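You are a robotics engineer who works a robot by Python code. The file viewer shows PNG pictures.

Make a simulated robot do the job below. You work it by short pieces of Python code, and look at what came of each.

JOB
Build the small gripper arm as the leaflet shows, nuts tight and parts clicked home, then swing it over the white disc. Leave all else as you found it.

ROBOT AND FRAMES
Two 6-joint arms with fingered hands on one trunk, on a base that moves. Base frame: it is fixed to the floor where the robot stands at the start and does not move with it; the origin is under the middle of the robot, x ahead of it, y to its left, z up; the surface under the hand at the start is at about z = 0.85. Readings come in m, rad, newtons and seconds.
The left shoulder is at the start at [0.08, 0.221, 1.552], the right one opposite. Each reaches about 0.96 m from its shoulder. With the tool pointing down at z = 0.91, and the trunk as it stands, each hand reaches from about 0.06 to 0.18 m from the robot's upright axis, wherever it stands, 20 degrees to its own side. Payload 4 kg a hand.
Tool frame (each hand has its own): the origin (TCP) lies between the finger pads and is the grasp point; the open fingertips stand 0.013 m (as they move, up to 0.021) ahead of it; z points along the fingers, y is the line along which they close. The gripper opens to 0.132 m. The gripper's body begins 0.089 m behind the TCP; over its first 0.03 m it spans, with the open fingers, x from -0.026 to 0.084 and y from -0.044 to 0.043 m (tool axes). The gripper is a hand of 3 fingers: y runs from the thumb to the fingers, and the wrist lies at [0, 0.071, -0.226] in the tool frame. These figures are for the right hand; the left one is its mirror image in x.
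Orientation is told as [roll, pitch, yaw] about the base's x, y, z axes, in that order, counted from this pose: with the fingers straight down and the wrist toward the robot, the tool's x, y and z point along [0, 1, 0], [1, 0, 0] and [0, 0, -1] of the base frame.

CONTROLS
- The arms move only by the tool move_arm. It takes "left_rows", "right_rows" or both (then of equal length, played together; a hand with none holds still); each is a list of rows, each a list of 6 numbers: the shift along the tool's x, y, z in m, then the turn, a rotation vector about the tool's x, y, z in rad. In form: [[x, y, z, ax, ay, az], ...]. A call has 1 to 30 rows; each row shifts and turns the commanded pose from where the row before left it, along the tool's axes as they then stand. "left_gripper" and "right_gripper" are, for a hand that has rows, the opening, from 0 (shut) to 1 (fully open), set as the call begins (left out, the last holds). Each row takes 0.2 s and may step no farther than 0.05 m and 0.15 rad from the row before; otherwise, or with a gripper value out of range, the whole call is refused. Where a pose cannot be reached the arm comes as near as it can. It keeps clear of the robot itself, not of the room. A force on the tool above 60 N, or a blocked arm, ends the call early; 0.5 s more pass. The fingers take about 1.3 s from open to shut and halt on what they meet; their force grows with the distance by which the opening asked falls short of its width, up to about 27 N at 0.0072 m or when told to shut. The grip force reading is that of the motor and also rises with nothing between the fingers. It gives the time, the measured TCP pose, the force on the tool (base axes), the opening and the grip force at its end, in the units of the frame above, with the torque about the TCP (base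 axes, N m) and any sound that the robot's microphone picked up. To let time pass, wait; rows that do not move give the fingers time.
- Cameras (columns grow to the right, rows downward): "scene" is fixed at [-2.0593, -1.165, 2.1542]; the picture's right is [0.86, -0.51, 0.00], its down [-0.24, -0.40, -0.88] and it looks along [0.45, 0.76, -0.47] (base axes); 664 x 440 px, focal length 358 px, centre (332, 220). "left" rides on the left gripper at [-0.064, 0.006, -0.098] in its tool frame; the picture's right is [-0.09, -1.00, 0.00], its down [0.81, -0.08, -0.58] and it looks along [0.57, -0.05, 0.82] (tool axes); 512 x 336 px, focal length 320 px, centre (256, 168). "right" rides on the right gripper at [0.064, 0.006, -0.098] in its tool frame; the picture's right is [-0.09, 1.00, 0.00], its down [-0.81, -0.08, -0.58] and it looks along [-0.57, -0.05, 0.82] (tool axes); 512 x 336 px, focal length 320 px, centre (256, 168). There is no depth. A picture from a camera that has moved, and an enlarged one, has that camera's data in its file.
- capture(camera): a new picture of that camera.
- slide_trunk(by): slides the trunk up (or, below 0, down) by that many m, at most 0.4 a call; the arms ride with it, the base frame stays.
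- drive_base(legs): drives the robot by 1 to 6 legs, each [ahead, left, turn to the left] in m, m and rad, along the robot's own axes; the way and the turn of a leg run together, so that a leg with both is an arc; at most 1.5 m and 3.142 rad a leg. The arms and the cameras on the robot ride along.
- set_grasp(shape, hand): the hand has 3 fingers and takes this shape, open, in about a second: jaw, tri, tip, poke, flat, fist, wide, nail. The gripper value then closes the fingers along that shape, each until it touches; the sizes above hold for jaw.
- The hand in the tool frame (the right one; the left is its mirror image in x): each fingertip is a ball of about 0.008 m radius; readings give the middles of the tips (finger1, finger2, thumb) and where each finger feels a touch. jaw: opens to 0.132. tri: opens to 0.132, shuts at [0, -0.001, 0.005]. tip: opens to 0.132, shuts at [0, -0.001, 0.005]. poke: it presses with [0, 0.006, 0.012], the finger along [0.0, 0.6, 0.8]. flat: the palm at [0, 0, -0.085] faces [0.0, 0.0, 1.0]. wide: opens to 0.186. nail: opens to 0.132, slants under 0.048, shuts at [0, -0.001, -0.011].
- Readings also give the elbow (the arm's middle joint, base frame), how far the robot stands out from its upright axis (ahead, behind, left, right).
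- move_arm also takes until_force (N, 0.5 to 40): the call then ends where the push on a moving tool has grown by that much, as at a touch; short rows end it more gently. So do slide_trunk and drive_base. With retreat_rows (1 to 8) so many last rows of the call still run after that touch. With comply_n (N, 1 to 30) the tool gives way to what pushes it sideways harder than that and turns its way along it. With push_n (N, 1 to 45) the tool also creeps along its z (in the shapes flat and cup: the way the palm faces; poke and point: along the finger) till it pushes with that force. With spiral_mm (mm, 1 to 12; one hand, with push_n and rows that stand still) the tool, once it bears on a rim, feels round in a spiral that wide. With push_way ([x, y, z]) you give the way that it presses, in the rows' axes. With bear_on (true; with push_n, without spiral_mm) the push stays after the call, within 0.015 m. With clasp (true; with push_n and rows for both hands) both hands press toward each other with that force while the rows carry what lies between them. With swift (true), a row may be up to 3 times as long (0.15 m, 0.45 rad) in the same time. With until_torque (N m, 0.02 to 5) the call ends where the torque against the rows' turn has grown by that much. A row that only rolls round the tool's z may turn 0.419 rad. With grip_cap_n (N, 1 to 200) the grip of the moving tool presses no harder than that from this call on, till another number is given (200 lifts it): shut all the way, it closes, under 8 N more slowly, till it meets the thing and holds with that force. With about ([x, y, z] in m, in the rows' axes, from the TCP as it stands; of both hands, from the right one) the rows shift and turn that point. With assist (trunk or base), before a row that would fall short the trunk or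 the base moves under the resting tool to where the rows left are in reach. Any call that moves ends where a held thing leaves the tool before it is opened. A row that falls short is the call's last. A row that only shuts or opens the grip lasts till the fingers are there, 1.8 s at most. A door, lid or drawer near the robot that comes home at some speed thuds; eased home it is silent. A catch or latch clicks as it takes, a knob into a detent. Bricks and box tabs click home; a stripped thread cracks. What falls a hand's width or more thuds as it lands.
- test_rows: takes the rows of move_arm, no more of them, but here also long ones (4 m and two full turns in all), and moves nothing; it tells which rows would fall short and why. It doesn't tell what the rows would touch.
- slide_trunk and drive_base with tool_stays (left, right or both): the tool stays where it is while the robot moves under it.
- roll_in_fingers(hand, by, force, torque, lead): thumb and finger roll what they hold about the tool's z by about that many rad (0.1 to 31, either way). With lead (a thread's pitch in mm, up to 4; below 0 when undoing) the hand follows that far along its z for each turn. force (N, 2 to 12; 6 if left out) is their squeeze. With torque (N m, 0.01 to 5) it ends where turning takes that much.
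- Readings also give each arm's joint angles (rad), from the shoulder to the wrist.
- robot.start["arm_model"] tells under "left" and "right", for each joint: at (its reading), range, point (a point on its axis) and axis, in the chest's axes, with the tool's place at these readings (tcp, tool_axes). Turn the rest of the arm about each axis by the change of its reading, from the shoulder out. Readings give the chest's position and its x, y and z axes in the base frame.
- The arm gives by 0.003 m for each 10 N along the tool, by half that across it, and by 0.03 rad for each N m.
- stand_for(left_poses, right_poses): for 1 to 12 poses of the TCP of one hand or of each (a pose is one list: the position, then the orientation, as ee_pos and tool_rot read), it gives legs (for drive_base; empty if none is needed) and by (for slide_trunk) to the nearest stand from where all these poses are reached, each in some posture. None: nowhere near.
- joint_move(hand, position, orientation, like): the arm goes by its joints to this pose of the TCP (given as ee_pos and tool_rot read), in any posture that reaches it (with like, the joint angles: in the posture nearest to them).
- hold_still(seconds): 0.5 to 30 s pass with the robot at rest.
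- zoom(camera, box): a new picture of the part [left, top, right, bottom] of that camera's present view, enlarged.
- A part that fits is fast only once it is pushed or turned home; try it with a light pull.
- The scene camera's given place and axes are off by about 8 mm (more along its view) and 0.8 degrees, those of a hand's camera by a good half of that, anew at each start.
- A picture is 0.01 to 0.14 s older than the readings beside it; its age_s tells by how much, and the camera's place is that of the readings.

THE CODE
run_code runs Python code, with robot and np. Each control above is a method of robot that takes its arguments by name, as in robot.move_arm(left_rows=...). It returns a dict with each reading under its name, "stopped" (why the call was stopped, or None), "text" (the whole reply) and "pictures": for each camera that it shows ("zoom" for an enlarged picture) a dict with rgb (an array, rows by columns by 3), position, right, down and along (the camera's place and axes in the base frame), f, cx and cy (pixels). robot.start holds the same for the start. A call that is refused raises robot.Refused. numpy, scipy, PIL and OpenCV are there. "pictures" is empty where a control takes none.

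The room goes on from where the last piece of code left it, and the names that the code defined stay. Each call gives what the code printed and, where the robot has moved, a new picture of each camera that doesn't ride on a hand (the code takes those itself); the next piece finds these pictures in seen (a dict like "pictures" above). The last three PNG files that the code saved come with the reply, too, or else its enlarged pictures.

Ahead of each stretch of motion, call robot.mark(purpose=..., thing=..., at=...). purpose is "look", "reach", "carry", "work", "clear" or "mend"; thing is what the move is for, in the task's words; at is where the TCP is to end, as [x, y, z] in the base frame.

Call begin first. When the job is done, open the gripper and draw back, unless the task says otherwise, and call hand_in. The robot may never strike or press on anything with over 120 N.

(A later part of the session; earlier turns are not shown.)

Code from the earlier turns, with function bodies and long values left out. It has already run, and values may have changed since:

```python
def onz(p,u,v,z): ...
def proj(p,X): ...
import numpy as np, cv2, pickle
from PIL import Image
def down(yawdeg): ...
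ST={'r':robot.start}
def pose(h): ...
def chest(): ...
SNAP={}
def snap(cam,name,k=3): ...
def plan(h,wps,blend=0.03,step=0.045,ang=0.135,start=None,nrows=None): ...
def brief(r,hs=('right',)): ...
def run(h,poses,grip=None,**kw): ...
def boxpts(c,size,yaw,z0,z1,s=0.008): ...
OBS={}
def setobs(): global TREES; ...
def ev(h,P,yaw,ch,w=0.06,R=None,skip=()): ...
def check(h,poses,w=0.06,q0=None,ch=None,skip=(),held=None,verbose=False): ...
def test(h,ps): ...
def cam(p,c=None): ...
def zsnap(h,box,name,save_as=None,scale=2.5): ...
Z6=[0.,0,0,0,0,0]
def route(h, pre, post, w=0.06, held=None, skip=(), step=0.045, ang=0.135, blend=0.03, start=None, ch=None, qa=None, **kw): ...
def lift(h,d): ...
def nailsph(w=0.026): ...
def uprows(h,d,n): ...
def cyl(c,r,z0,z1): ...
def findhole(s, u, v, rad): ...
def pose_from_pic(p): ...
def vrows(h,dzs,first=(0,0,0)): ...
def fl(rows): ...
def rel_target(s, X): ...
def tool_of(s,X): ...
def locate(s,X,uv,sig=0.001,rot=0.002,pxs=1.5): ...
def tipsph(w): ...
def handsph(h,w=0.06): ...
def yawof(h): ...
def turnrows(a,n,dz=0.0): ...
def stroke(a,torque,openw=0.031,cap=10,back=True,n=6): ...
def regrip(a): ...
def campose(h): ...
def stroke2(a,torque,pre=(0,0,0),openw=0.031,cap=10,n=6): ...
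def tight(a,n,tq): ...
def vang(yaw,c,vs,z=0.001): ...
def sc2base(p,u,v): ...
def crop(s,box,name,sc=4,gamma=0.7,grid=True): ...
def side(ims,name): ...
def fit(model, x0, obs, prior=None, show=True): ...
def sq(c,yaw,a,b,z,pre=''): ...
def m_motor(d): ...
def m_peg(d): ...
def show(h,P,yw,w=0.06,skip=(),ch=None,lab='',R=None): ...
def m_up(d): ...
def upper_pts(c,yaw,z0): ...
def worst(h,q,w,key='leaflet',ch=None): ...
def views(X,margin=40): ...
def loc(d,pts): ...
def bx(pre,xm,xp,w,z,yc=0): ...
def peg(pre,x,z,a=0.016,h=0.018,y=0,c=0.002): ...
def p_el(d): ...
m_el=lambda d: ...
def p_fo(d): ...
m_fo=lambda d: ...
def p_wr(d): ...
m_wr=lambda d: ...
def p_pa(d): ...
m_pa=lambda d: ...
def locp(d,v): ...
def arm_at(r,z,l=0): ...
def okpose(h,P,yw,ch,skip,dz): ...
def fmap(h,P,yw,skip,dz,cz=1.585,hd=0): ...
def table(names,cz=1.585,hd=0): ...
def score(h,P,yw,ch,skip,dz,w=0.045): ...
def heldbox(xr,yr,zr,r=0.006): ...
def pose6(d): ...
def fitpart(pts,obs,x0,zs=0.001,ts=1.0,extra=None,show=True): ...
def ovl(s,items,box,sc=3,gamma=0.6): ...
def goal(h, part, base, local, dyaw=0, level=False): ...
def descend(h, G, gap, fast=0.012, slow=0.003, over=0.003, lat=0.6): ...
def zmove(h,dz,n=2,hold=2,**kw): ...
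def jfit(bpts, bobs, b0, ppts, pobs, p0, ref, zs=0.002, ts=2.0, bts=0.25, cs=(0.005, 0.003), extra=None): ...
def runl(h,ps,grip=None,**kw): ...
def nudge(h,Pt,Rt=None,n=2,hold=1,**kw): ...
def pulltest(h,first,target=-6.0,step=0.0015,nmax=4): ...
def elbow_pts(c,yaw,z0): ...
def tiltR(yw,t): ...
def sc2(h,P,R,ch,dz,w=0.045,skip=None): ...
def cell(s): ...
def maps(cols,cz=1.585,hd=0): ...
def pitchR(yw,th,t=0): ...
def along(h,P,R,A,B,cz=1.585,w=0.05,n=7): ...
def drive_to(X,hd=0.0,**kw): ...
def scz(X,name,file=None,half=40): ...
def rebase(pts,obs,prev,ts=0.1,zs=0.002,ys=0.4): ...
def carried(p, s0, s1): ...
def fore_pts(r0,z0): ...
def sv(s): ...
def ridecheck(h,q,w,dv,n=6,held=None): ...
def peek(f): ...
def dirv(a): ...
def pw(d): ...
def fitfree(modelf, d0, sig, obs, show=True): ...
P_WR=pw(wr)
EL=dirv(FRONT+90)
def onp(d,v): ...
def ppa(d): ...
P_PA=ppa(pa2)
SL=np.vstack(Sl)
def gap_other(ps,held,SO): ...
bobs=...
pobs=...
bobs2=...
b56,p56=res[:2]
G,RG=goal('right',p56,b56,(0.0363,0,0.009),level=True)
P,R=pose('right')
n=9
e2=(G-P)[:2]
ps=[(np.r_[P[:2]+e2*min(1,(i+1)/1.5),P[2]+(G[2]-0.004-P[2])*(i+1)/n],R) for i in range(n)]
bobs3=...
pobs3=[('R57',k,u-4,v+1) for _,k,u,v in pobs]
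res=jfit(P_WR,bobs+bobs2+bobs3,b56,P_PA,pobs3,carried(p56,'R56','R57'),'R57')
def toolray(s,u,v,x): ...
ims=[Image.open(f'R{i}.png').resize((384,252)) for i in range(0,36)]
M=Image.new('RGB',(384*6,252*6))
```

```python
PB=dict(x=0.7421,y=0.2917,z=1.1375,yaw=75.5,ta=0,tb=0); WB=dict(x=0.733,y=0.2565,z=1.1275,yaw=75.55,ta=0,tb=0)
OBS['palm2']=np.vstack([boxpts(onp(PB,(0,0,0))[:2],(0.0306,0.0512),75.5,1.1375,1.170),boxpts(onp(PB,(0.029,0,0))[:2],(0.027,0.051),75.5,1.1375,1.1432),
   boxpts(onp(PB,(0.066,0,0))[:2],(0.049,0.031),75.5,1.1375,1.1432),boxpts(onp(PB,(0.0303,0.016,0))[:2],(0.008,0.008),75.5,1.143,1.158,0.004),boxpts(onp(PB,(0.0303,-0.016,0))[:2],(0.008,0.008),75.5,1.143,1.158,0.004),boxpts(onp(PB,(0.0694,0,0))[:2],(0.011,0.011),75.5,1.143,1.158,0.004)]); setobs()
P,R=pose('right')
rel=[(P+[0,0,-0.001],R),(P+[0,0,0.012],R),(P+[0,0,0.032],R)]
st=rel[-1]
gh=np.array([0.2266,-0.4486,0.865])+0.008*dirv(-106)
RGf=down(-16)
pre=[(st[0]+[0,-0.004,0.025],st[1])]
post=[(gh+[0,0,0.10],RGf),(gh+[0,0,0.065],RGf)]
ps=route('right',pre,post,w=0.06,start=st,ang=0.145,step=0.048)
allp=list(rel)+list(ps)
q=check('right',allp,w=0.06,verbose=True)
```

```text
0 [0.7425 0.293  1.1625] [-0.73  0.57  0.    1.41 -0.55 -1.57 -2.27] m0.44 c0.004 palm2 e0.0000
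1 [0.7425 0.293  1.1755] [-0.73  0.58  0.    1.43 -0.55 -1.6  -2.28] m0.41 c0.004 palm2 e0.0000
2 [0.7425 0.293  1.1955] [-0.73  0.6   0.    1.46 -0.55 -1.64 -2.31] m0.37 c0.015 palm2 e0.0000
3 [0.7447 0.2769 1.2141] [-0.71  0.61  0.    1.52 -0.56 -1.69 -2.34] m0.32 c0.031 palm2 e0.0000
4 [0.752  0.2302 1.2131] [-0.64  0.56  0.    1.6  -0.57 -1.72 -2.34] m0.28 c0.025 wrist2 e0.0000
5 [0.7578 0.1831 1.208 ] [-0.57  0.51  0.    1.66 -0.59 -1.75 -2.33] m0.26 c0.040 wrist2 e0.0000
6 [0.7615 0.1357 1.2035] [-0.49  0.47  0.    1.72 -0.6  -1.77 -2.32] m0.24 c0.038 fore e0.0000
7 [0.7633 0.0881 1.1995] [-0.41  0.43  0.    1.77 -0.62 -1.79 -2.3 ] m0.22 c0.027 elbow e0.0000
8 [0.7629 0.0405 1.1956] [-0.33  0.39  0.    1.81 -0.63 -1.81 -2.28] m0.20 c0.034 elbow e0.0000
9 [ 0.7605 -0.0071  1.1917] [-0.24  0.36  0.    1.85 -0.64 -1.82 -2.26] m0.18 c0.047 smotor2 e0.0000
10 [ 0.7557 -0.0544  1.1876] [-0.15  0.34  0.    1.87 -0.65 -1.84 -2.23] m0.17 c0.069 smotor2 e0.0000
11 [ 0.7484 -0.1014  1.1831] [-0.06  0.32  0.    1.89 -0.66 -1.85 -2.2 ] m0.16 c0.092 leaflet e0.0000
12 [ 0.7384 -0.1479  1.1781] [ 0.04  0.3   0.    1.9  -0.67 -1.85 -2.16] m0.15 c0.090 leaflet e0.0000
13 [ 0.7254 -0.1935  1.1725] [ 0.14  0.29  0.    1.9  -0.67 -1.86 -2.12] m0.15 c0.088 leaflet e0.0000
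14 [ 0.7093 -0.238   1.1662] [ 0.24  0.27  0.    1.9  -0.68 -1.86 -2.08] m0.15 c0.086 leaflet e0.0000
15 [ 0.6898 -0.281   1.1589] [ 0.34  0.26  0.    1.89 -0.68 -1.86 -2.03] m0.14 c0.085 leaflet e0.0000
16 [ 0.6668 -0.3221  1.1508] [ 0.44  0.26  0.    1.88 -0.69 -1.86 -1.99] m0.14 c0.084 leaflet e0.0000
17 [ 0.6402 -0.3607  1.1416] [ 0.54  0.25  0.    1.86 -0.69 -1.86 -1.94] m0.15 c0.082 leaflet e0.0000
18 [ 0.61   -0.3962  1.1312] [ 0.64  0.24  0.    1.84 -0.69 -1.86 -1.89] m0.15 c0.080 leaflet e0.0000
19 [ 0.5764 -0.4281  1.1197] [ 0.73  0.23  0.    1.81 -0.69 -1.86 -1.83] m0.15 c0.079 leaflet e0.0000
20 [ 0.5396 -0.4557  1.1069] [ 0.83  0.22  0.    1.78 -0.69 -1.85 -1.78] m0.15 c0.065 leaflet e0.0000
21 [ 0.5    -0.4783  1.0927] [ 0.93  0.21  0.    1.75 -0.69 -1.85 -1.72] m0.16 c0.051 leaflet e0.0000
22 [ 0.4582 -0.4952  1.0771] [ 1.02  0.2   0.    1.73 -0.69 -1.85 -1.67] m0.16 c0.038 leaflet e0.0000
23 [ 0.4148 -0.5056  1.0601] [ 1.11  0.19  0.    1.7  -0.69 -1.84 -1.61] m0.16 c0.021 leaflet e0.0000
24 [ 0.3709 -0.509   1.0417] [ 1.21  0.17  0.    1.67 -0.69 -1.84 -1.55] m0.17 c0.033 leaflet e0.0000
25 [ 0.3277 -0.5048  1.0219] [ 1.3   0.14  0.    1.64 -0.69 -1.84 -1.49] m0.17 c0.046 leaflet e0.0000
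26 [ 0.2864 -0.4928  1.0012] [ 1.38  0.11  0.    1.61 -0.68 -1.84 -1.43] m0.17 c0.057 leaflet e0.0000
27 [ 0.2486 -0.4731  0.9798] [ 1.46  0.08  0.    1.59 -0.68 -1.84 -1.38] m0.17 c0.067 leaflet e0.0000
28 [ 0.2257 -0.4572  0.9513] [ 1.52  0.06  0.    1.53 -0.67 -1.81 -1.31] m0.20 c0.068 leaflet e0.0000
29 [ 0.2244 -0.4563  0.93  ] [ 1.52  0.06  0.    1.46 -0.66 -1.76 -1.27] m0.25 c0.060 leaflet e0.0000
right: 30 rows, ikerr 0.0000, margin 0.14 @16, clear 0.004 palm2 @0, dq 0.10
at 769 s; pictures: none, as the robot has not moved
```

```python
ps2=[]
for i,(P_,R_) in enumerate(allp):
    k=np.exp(-((i-23)/3.5)**2)*(1 if i<28 else 0)
    ps2.append((P_+k*np.array([0,-0.026,0.012]),R_))
k=[np.linalg.norm(ps2[i+1][0]-ps2[i][0]) for i in range(len(ps2)-1)]; print(np.round(k,3))
q=check('right',ps2[3:],w=0.06)
q=check('right',ps2[15:],w=0.06,q0=None if False else ev('right',ps2[15][0],0,chest(),R=ps2[15][1])[2])
test('right',ps2[1:])
```

```text
[0.013 0.02  0.025 0.047 0.048 0.048 0.048 0.048 0.048 0.048 0.048 0.048 0.048 0.048 0.048 0.048 0.048 0.049 0.05  0.051 0.05  0.049 0.048 0.048 0.049 0.051
 0.051 0.045 0.021]
right: 27 rows, ikerr 0.0000, margin 0.14 @12, clear 0.025 wrist2 @1, dq 0.12
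right: 15 rows, ikerr 0.0000, margin 0.14 @0, clear 0.047 leaflet @8, dq 0.10
  test: every row is in reach
at 769 s; pictures: scene
```

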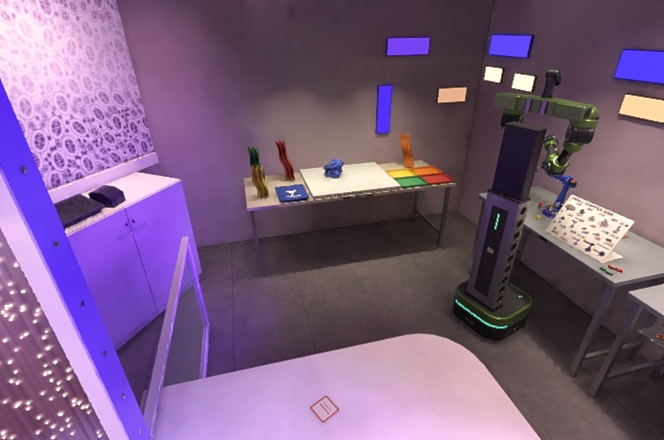

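```python
robot.mark(purpose='clear',thing='palm',at=[float(v) for v in rel[-1][0]])
r=run('right',[rel[0]]*3,grip=0.068/0.132)
if ST['r']['right_width']>0.064:
    ps3=plan('right',ps2[1:],blend=0.004,step=0.0485,ang=0.145)
    print(len(ps3)); q=check('right',ps3,w=0.068)
    robot.mark(purpose='reach',thing='green finger',at=[float(v) for v in gh])
    r=runl('right',ps3)
    snap('right','R58')
```

```text
> right joints allow a turn about the tool's z of: [0.873, -0.698]
 t=770.1 right pos [0.7426, 0.2946, 1.1636] rpy [ -0.3  -1.1 165.9] F [0.1, 0.4, -0.1] M [0.03, -0.01, -0.01] w 0.0662 gf 0.0
    {'right_mean force': [-0.2, 0.1, 0.38]}
28
right: 28 rows, ikerr 0.0000, margin 0.14 @13, clear 0.015 palm2 @0, dq 0.10
  > right joints allow a turn about the tool's z of: [0.524, -1.571]
 t=776.6 right pos [0.2223, -0.4599, 0.9286] rpy [  0.   -0.2 -16. ] F [-0.2, -0.4, 0.1] M [0.0, -0.02, -0.02] w 0.0671 gf 0.0
at 777 s; pictures: scene, R58.png
```

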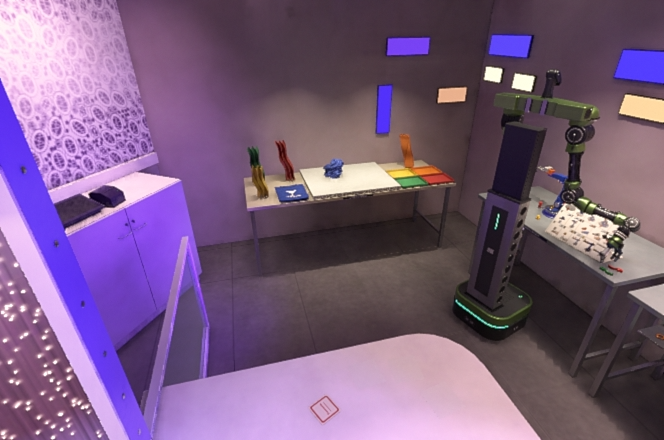

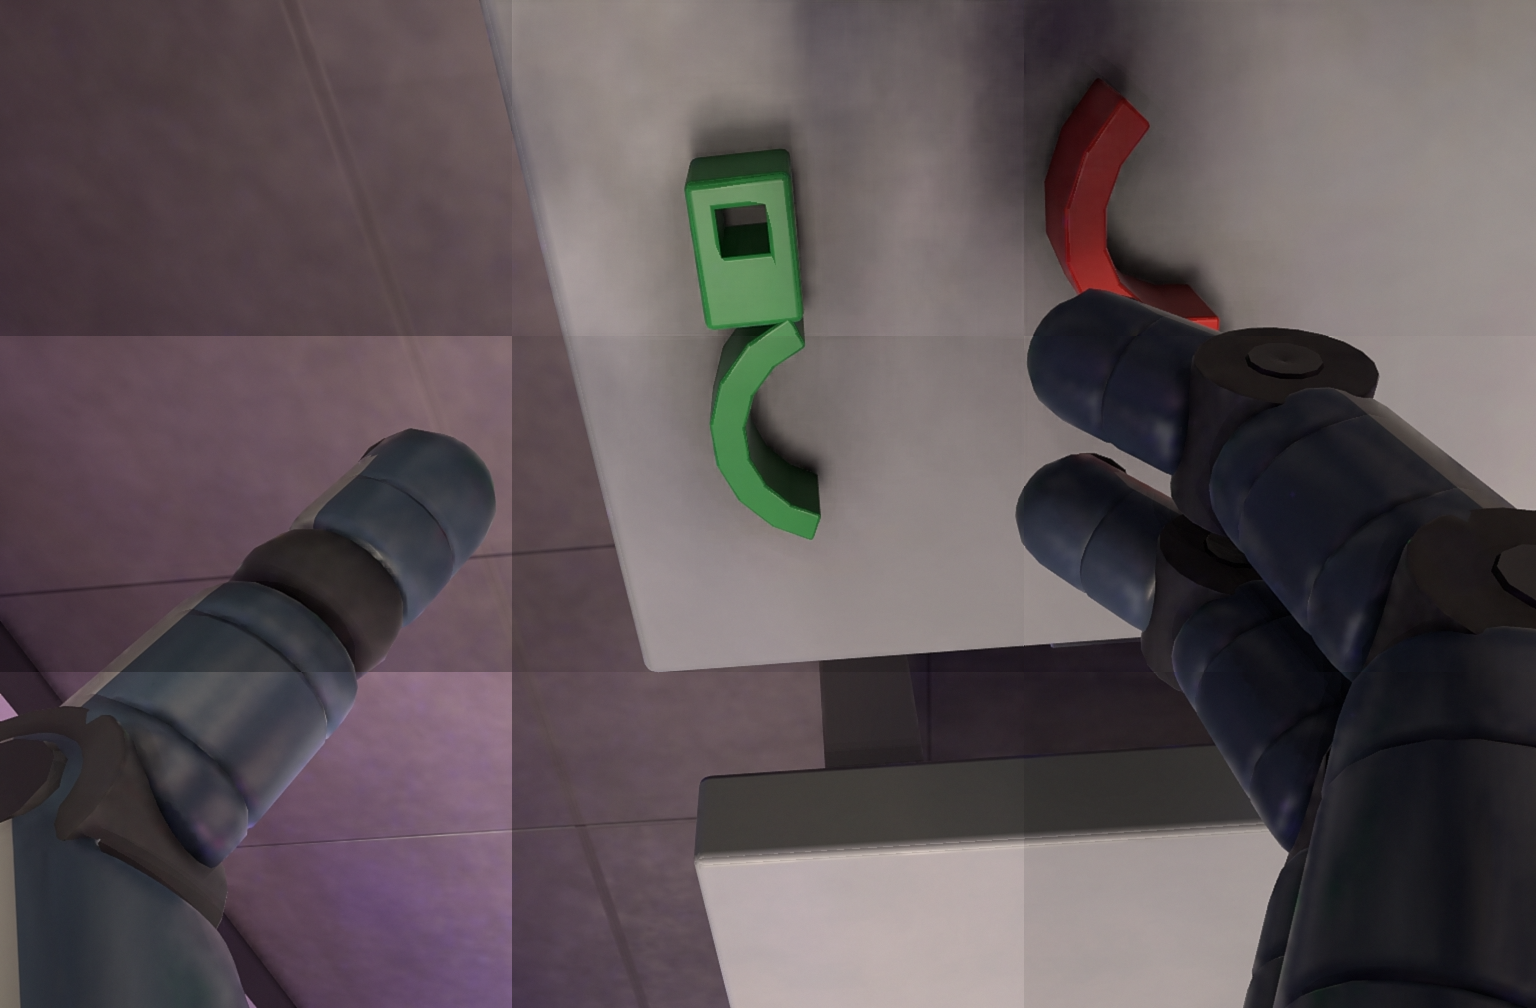

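```python
zsnap('right',(205,40,295,125),'Z58a',scale=3)
crop('R58',(660,130,840,360),'a.png',sc=5,gamma=0.8)
crop('R58',(680,300,860,560),'b.png',sc=5,gamma=0.8)
```

```text
at 777 s; pictures: Z58a.png, a.png, b.png
```

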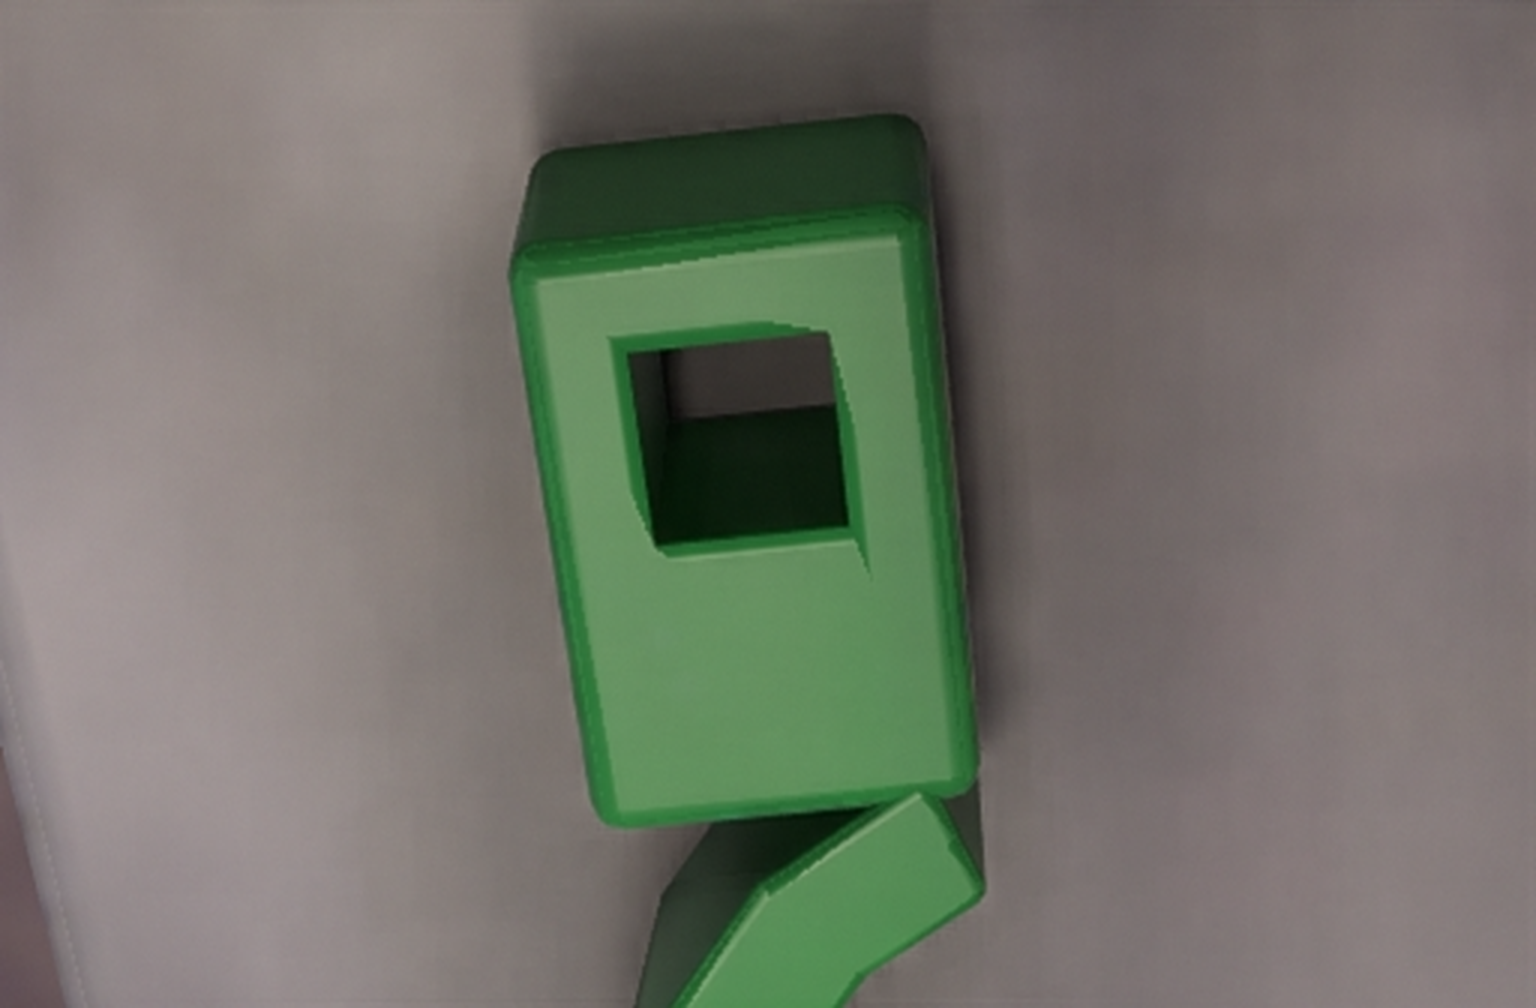

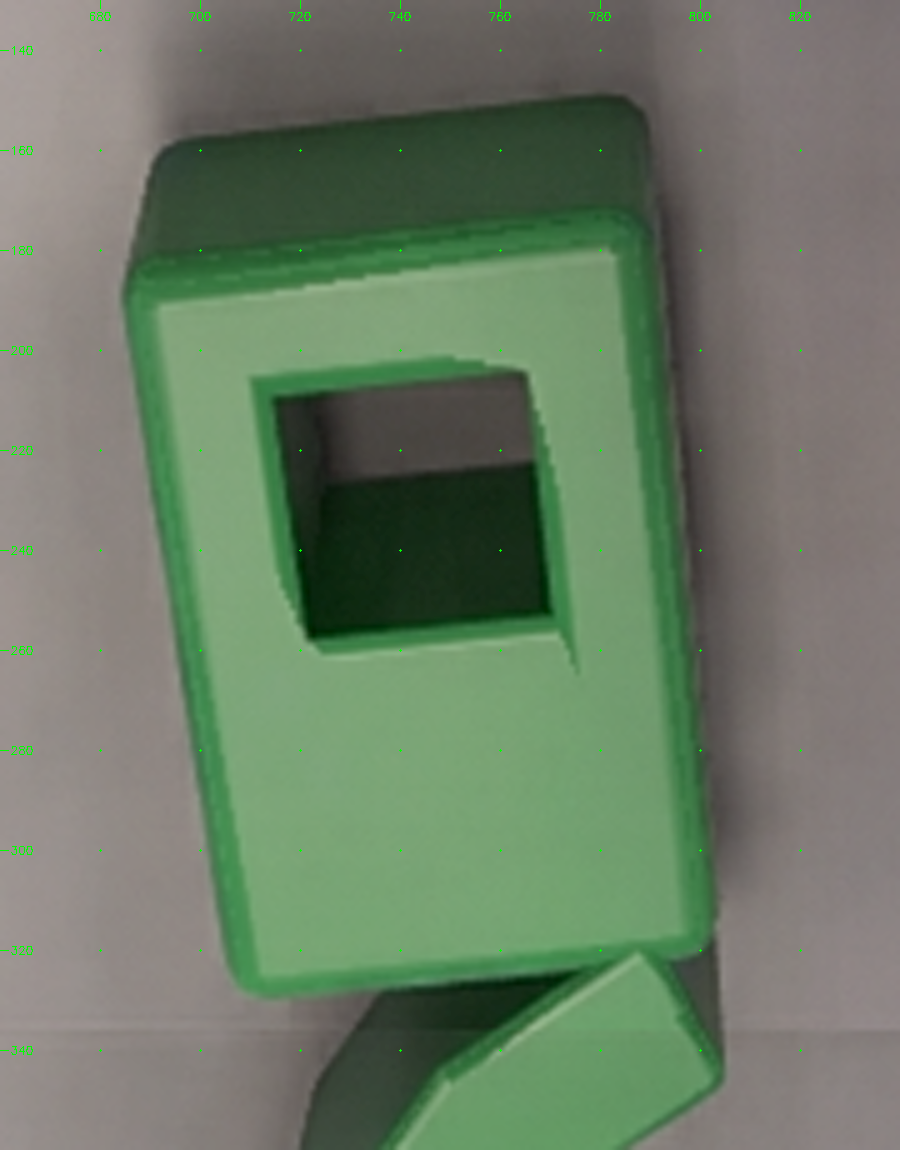

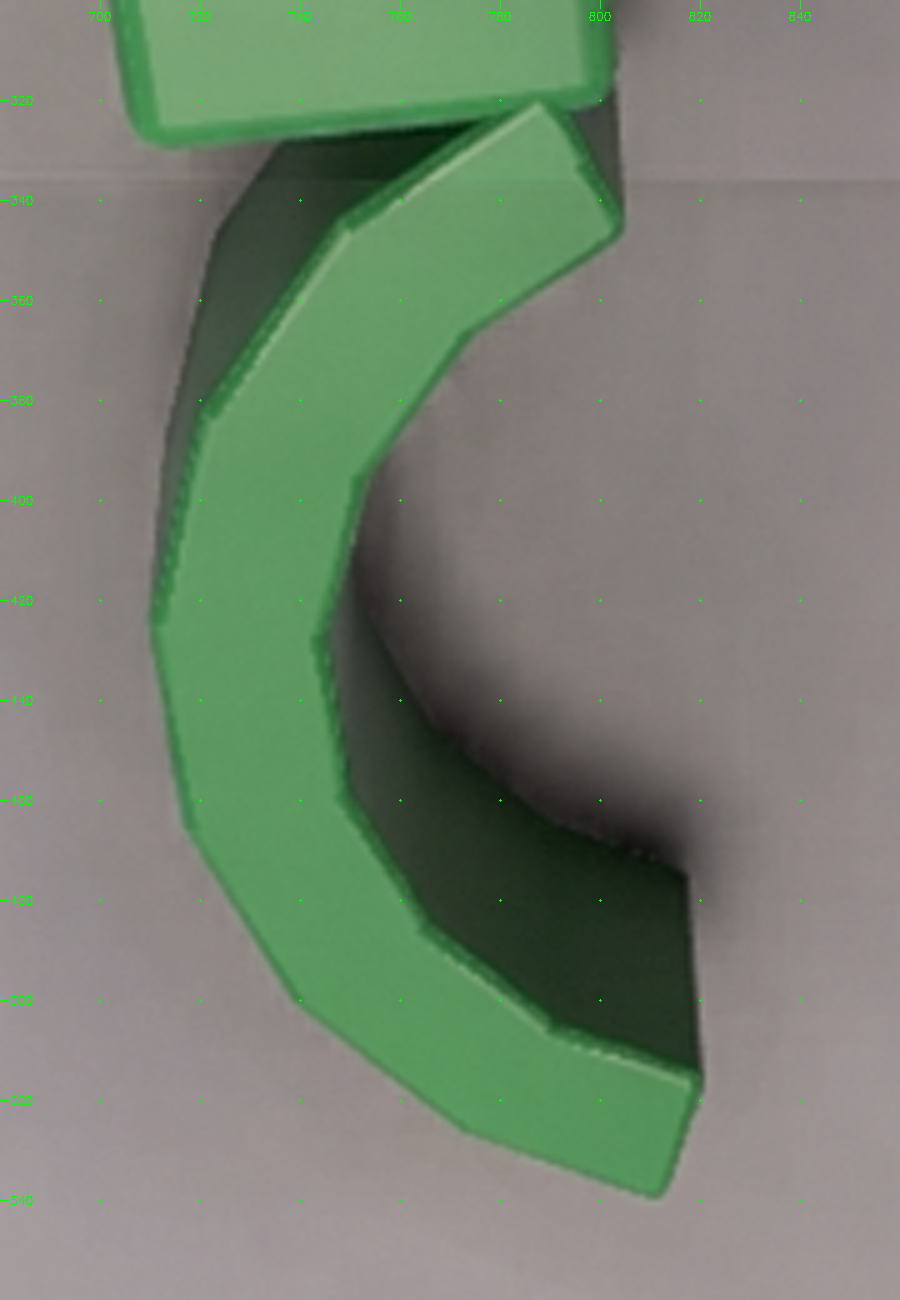

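```python
def pfi(d,s=1):
    # origin: bottom of the hole's axis; s=+1 green (inner side +y), -1 red
    M={**bx('t',-d['xr'],d['xf'],d['w'],d['h']),**bx('b',-d['xr'],d['xf'],d['w'],0),**bx('h',-d['a']/2,d['a']/2,d['a'],d['h']),**bx('g',-d['a']/2,d['a']/2,d['a'],0)}
    M['ti']=(d['tix'],s*d['tiy'],d['hb']); M['tib']=(d['tix'],s*d['tiy'],0); M['to']=(d['tox'],s*d['toy'],d['hb']); M['ri']=(d['rix'],s*d['riy'],d['hb'])
    return M
obsG=[('R58',k,u,v) for k,u,v in [('tmm',684,183),('tmp',790,173),('tpp',803,321),('tpm',707,330),('bmm',692,158),('bmp',789,148),('hmm',714.5,209),('hmp',765.5,204.5),('hpp',770.5,252.5),('hpm',721.5,257.5),('gpm',724.5,227),('ti',820.5,515.5),('tib',817.5,475),('to',812,540),('ri',805,346)]]
d0=dict(x=0.2266,y=-0.4486,z=0.85,yaw=-106,ta=0,tb=0,xr=0.008,xf=0.018,w=0.017,h=0.015,hb=0.015,a=0.0085,tix=0.06,tiy=0.008,tox=0.065,toy=0.006,rix=0.022,riy=0.008)
gf=fitfree(pfi,d0,dict(x=.01,y=.01,z=.0007,yaw=5,xr=.002,xf=.003,w=.002,h=.002,hb=.002,a=.001,tix=.01,tiy=.01,tox=.01,toy=.01,rix=.01,riy=.01),obsG)
c=cam(SNAP['R58']); o,Rm=pose6(gf)
for nm,uv in [('outer',[(788,320),(747,344),(720,382),(710,425),(717,466),(739,500),(773,526),(812,540)]),('inner',[(805,346),(773,367),(752,396),(744,428),(749,459),(765,485),(790,506),(820.5,515.5)])]:
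    print(nm,[np.round(1000*(Rm.T@(onz(c,u,v,gf['z']+gf['hb'])-o))[:2],1).tolist() for u,v in uv])
```

```text
{'x': '0.2254(0.0001)', 'y': '-0.4504(0.0003)', 'z': '0.8500(0.0007)', 'yaw': '-105.7289(0.3165)', 'xr': '0.0089(0.0002)', 'xf': '0.0175(0.0002)', 'w': '0.0174(0.0002)', 'h': '0.0150(0.0005)', 'hb': '0.0150(0.0006)', 'a': '0.0085(0.0001)', 'tix': '0.0610(0.0004)', 'tiy': '0.0090(0.0004)', 'tox': '0.0672(0.0006)', 'toy': '0.0068(0.0005)', 'rix': '0.0224(0.0004)', 'riy': '0.0088(0.0003)'}
  res [1.  0.1 0.4 0.5 1.2 0.6 0.8 0.6 0.2 0.2 0.7 0.  0.  0.  0. ]
outer [[17.0, 6.1], [21.0, -1.8], [28.2, -7.7], [37.3, -10.8], [46.8, -10.7], [55.5, -7.3], [62.7, -1.0], [67.2, 6.8]]
inner [[22.4, 8.8], [26.1, 2.5], [31.8, -2.0], [38.6, -4.3], [45.8, -4.2], [52.3, -1.6], [58.0, 2.9], [61.0, 9.0]]
at 777 s; pictures: none, as the robot has not moved
```

```python
P_GF=pfi(gf)
RGf=down(gf['yaw']+90)
G=onp(gf,(0.0085,0,0)); G[2]=0.866
ps=plan('right',[(G+[0,0,0.03],RGf),(G,RGf)],step=0.016,blend=0.01)
r=run('right',ps,grip=0.036/0.132,until_force=5)
print(G-pose('right')[0])
snap('right','R59')
c=cam(SNAP['R59']); o,Rm=pose6(gf)
for k in ['tmm','tmp','tpp','tpm','bmm','bmp','hmm','hmp','hpp','hpm','ti','to','ri','tib']: print(k,np.round(proj(c,o+Rm@np.array(P_GF[k])),0),end='; ')
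```

```text
> right joints allow a turn about the tool's z of: [2.793, -1.571]
 t=779.6 right pos [0.2239, -0.456, 0.8654] rpy [  0.1  -0.1 -16. ] F [-0.5, 0.5, -0.1] M [0.02, 0.0, -0.02] w 0.0352 gf 0.0
[-0.0008 -0.0025  0.0006]
tmm [640. 393.]; tmp [791. 380.]; tpp [809. 560.]; tpm [676. 570.]; bmm [653. 336.]; bmp [789. 323.]; hmm [685. 424.]; hmp [757. 418.]; hpp [764. 478.]; hpm [695. 484.]; ti [832. 776.]; to [821. 802.]; ri [812. 588.]; tib [827. 704.];
at 780 s; pictures: scene, R59.png
```

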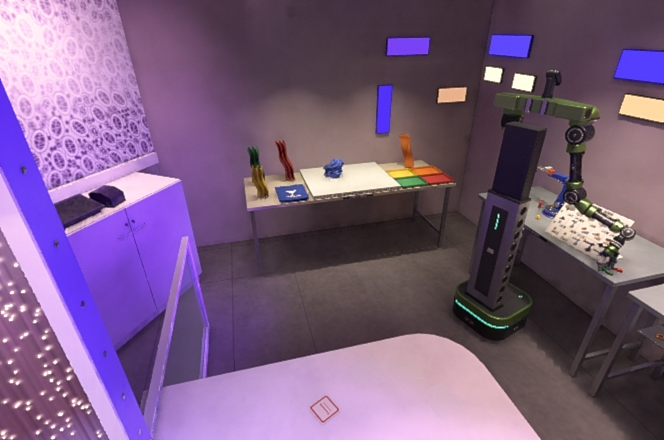

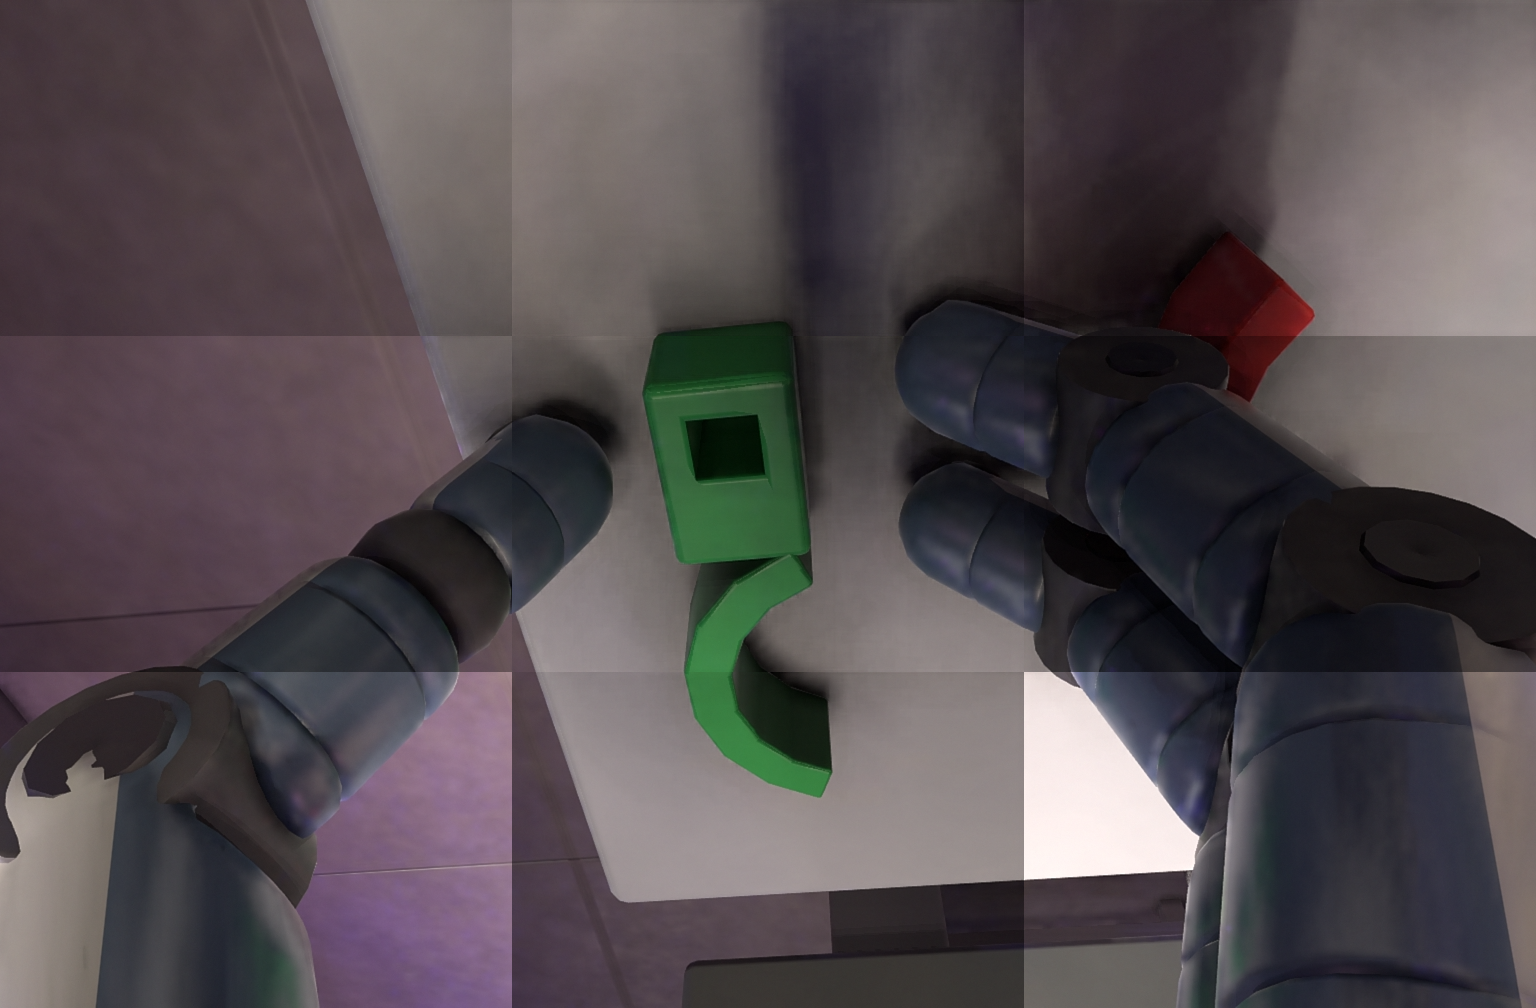

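```python
obs=[('R59',k,u,v) for k,u,v in [('tmm',642,390),('tmp',793,377),('tpp',809,554),('tpm',677,565),('bmm',656,333),('bmp',791,321),('hmm',686,421),('hmp',758,415),('hpp',765,474),('hpm',696,480),('ti',831,771),('to',821,798),('ri',812,584),('tib',827,701)]]
gf2=fitpart(P_GF,obs,{k:gf[k] for k in ('x','y','z','yaw','ta','tb')},ts=0.2)
P,R=pose('right'); G=onp(gf2,(0.0087,0,0)); G[2]=P[2]; print(G-P)
r=run('right',[(G,R)])
P,R=pose('right'); print(G-P)
r=robot.move_arm(right_rows=[Z6]*2,right_gripper=0.0); brief(r)
snap('right','R60')
```

```text
{'ta': '-0.01(0.14)', 'tb': '-0.09(0.18)', 'x': '0.2254(0.0001)', 'y': '-0.4505(0.0002)', 'z': '0.8490(0.0003)', 'yaw': '-105.88(0.09)'}
  res [0.7 0.9 1.6 0.6 0.7 0.7 0.6 0.4 0.3 0.7 0.8 1.1 0.5 0.8]
[-0.0008 -0.0029  0.    ]
  > right joints allow a turn about the tool's z of: [2.793, -1.571]
 t=780.3 right pos [0.2231, -0.4598, 0.8667] rpy [ -0.1  -0.1 -16. ] F [0.2, -0.8, 0.6] M [0.01, -0.03, 0.0] w 0.0352 gf 0.1
[-0.      0.0009 -0.0013]
  > right joints allow a turn about the tool's z of: [2.793, -1.571]
 t=782.0 right pos [0.223, -0.4596, 0.8666] rpy [  0.1  -0.1 -16. ] F [-1.1, -0.4, 0.7] M [-0.03, 0.01, 0.03] w 0.0142 gf 26.6
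    {'right_mean force': [0.15, -0.11, 0.14], 'right_touch': [[0.0106, 0.0109, 0.0051], [-0.0119, 0.0105, 0.0046], [0.0003, -0.0065, 0.0025]]}
at 782 s; pictures: scene, R60.png
```

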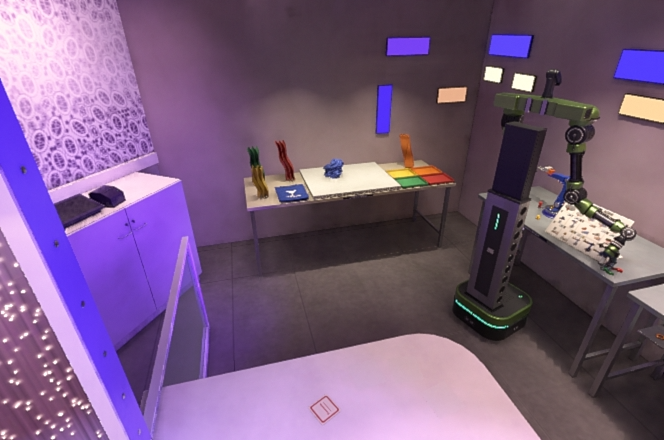

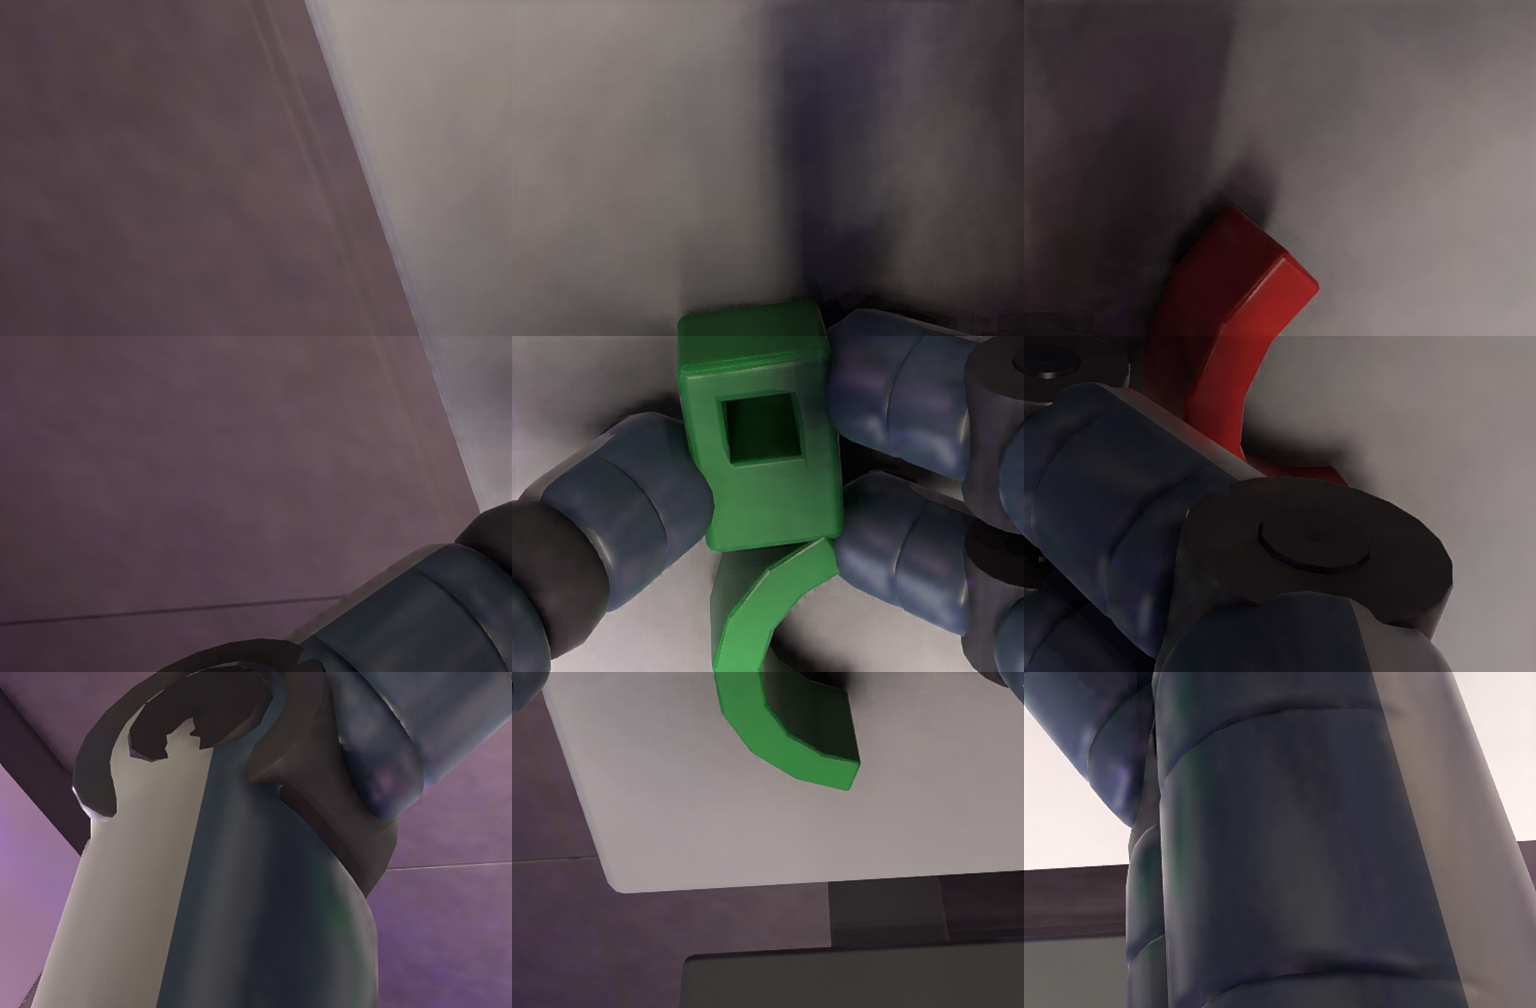

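```python
crop('R60',(660,285,880,590),'a.png',sc=4,gamma=0.6)
crop('R60',(690,520,890,810),'b.png',sc=4,gamma=0.7)
print(ST['r']['right_fingertips'])
```

```text
[[0.012, 0.016, 0.0052], [-0.012, 0.0164, 0.0051], [-0.0001, -0.0133, 0.0035]]
at 782 s; pictures: a.png, b.png
```

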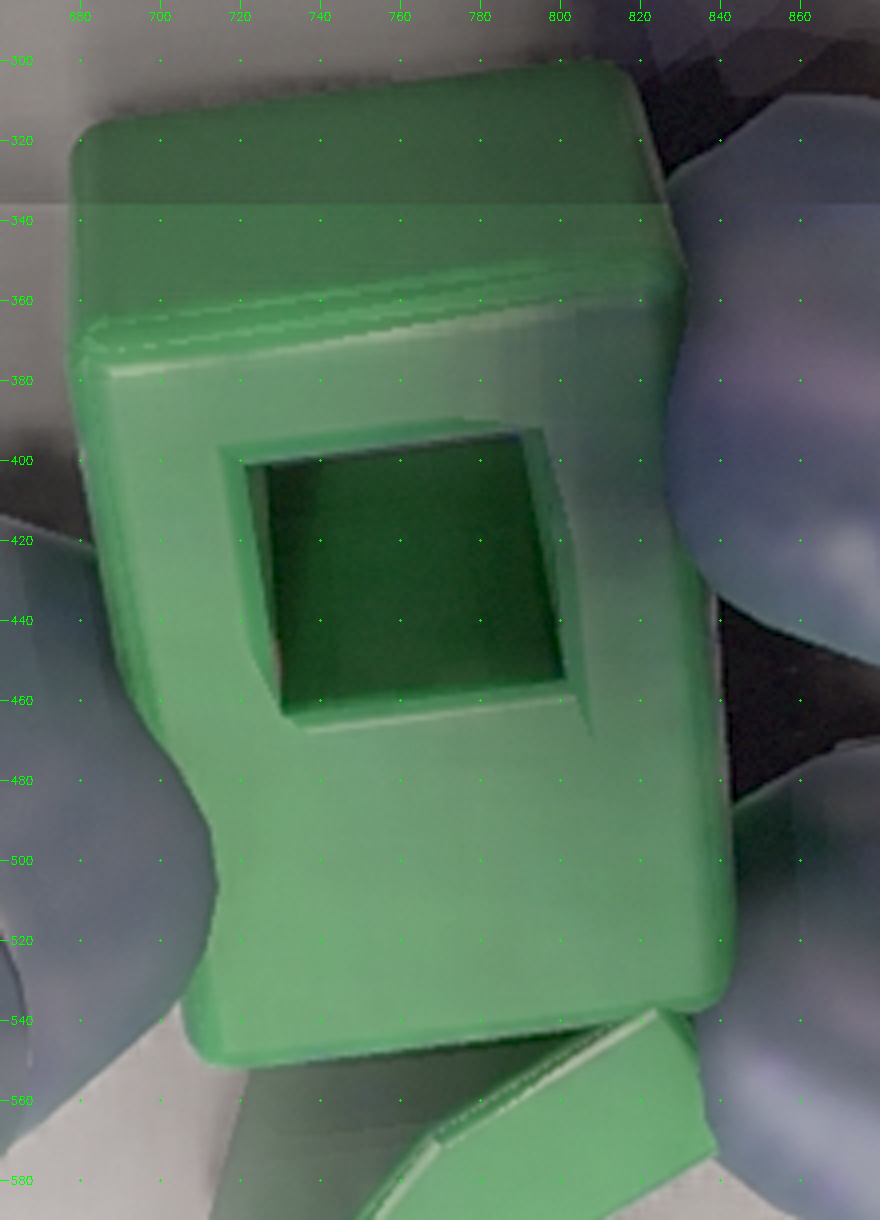

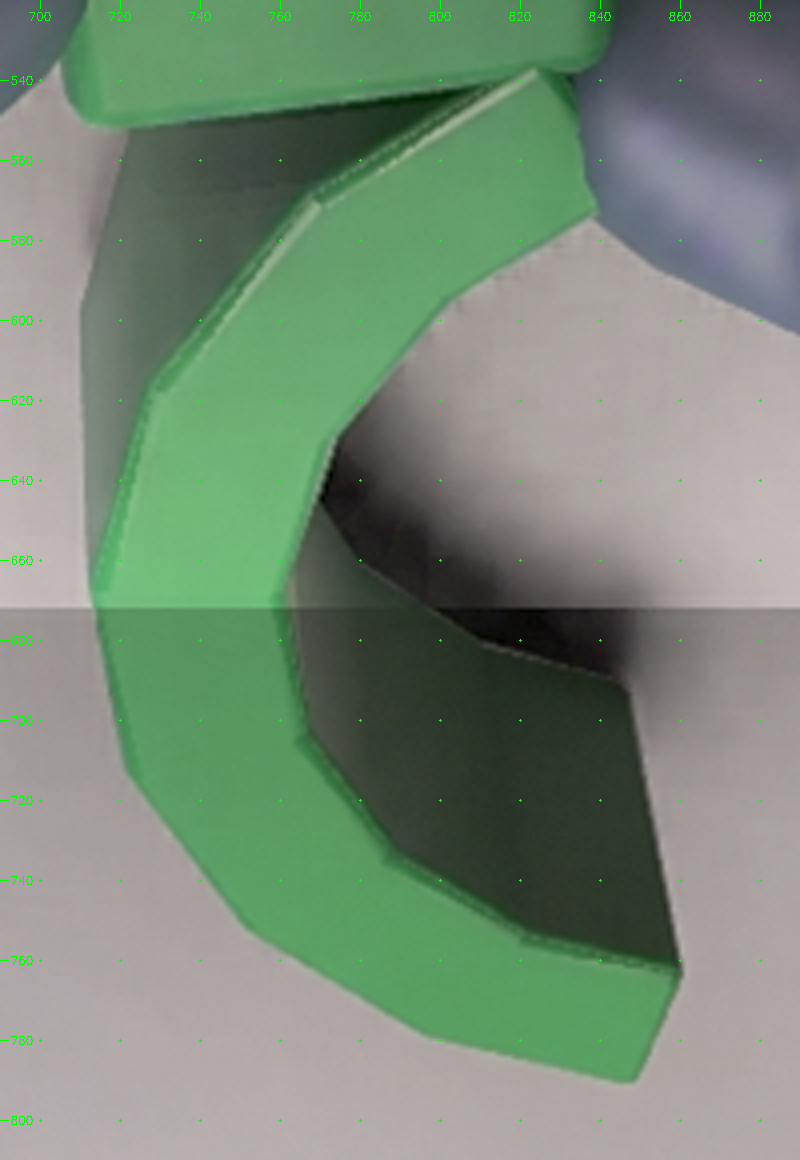

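```python
obs=[('R60',k,u,v) for k,u,v in [('tmm',676,371),('tmp',831,353),('tpp',844,537),('tpm',708,553),('bmm',678,316),('bmp',817,299),('hmm',721.5,401),('hmp',794,393),('hpp',802,455),('hpm',731,463),('ti',860.5,763),('to',848.5,791),('tib',847,691)]]
gf3=fitpart(P_GF,obs,dict(gf2),ts=6)
G,RG=goal('right',gf3,PB,(0.0303,-0.0161,0.0057),level=True); print(G,RG)
held=heldbox((-0.058,0.019),(-0.012,0.012),(0.001,0.017))
P,R=pose('right')
pre=[(P+[0,0,0.02],R),(P+[0,0,0.05],R)]
post=[(G+[0,0,0.05]-0.035*EL,RG),(G+[0,0,0.046],RG)]
ps=route('right',pre,post,w=0.016,held=held,ang=0.145,step=0.047)
q=check('right',ps,w=0.016,held=held,verbose=True)
print(gap_other(list(ps)+[(G,RG)],held,SL))
show('right',G,0,w=0.015,R=RG,lab='final')
```

```text
{'ta': '0.70(0.20)', 'tb': '3.77(0.33)', 'x': '0.2282(0.0001)', 'y': '-0.4523(0.0002)', 'z': '0.8513(0.0003)', 'yaw': '-105.72(0.09)'}
  res [1.3 1.4 1.2 1.2 0.5 0.5 0.5 0.7 1.5 0.5 0.5 0.9 0.8]
[0.7713 0.3242 1.1582] [[-0.2555 -0.9644 -0.0682]
 [-0.9668  0.2554  0.0103]
 [ 0.0075  0.0686 -0.9976]]
0 [ 0.2236 -0.46    0.8943] [ 1.52  0.09  0.    1.33 -0.65 -1.67 -1.2 ] m0.34 c0.062 leaflet e0.0000
1 [ 0.2429 -0.4733  0.933 ] [ 1.47  0.09  0.    1.44 -0.67 -1.74 -1.31] m0.27 c0.068 leaflet e0.0000
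2 [ 0.2759 -0.4915  0.9591] [ 1.4   0.13  0.    1.47 -0.68 -1.76 -1.41] m0.25 c0.064 leaflet e0.0000
3 [ 0.3122 -0.5032  0.9843] [ 1.32  0.16  0.    1.51 -0.69 -1.77 -1.51] m0.23 c0.057 leaflet e0.0000
4 [ 0.3509 -0.508   1.0083] [ 1.23  0.18  0.    1.55 -0.7  -1.79 -1.6 ] m0.22 c0.046 leaflet e0.0000
5 [ 0.3911 -0.5057  1.0308] [ 1.14  0.2   0.    1.59 -0.71 -1.8  -1.69] m0.20 c0.032 leaflet e0.0000
6 [ 0.4316 -0.4966  1.0513] [ 1.05  0.22  0.    1.63 -0.72 -1.82 -1.77] m0.19 c0.019 leaflet e0.0000
7 [ 0.4712 -0.4811  1.0695] [ 0.96  0.23  0.    1.67 -0.72 -1.83 -1.84] m0.18 c0.037 leaflet e0.0000
8 [ 0.5091 -0.4598  1.0854] [ 0.86  0.23  0.    1.71 -0.72 -1.84 -1.9 ] m0.17 c0.050 leaflet e0.0000
9 [ 0.5447 -0.4335  1.099 ] [ 0.77  0.24  0.    1.74 -0.72 -1.85 -1.96] m0.16 c0.073 leaflet e0.0000
10 [ 0.5775 -0.4028  1.1104] [ 0.67  0.24  0.    1.78 -0.72 -1.86 -2.01] m0.15 c0.074 leaflet e0.0000
11 [ 0.6073 -0.3685  1.1198] [ 0.57  0.24  0.    1.8  -0.72 -1.86 -2.05] m0.15 c0.075 leaflet e0.0000
12 [ 0.6339 -0.3313  1.1272] [ 0.46  0.24  0.    1.83 -0.71 -1.86 -2.09] m0.14 c0.077 leaflet e0.0000
13 [ 0.6575 -0.2919  1.133 ] [ 0.36  0.24  0.    1.85 -0.71 -1.86 -2.12] m0.14 c0.078 leaflet e0.0000
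14 [ 0.6783 -0.2507  1.1373] [ 0.26  0.24  0.    1.86 -0.7  -1.86 -2.15] m0.15 c0.079 leaflet e0.0000
15 [ 0.6966 -0.2082  1.1404] [ 0.16  0.24  0.    1.86 -0.69 -1.85 -2.17] m0.16 c0.080 leaflet e0.0000
16 [ 0.7127 -0.1648  1.1424] [ 0.07  0.26  0.    1.85 -0.68 -1.84 -2.18] m0.17 c0.081 leaflet e0.0000
17 [ 0.7269 -0.1207  1.1437] [-0.03  0.27  0.    1.83 -0.66 -1.82 -2.2 ] m0.18 c0.083 leaflet e0.0000
18 [ 0.7396 -0.0761  1.1447] [-0.12  0.3   0.    1.8  -0.65 -1.81 -2.21] m0.20 c0.085 leaflet e0.0000
19 [ 0.751  -0.0312  1.1457] [-0.2   0.33  0.    1.76 -0.63 -1.79 -2.22] m0.22 c0.055 smotor2 e0.0000
20 [0.7614 0.0139 1.1472] [-0.28  0.37  0.    1.71 -0.62 -1.76 -2.22] m0.25 c0.037 smotor2 e0.0000
21 [0.7708 0.0592 1.1497] [-0.35  0.41  0.    1.64 -0.6  -1.74 -2.23] m0.27 c0.029 elbow e0.0000
22 [0.7792 0.1046 1.1537] [-0.42  0.47  0.    1.57 -0.58 -1.71 -2.23] m0.30 c0.027 elbow e0.0000
23 [0.7867 0.15   1.1597] [-0.49  0.53  0.    1.49 -0.57 -1.67 -2.24] m0.33 c0.031 fore e0.0000
24 [0.7932 0.1951 1.1682] [-0.54  0.6   0.    1.39 -0.55 -1.64 -2.25] m0.37 c0.033 fore e0.0000
25 [0.7986 0.2396 1.1798] [-0.6   0.68  0.    1.29 -0.53 -1.6  -2.25] m0.40 c0.018 palm2 e0.0000
26 [0.8027 0.2832 1.195 ] [-0.64  0.76  0.    1.18 -0.52 -1.56 -2.26] m0.44 c0.019 palm2 e0.0000
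27 [0.7906 0.3175 1.2058] [-0.69  0.8   0.    1.14 -0.51 -1.56 -2.26] m0.45 c0.021 palm2 e0.0000
28 [0.7713 0.3242 1.2042] [-0.72  0.77  0.    1.19 -0.52 -1.59 -2.26] m0.42 c0.018 palm2 e0.0000
right: 29 rows, ikerr 0.0000, margin 0.14 @12, clear 0.018 palm2 @25, dq 0.13
0.048524051962399374
final right 0 [0.771 0.324 1.158] m0.51 c-0.001 palm2 [-0.72  0.73  0.    1.12 -0.52 -1.5  -2.2 ]
at 782 s; pictures: none, as the robot has not moved
```

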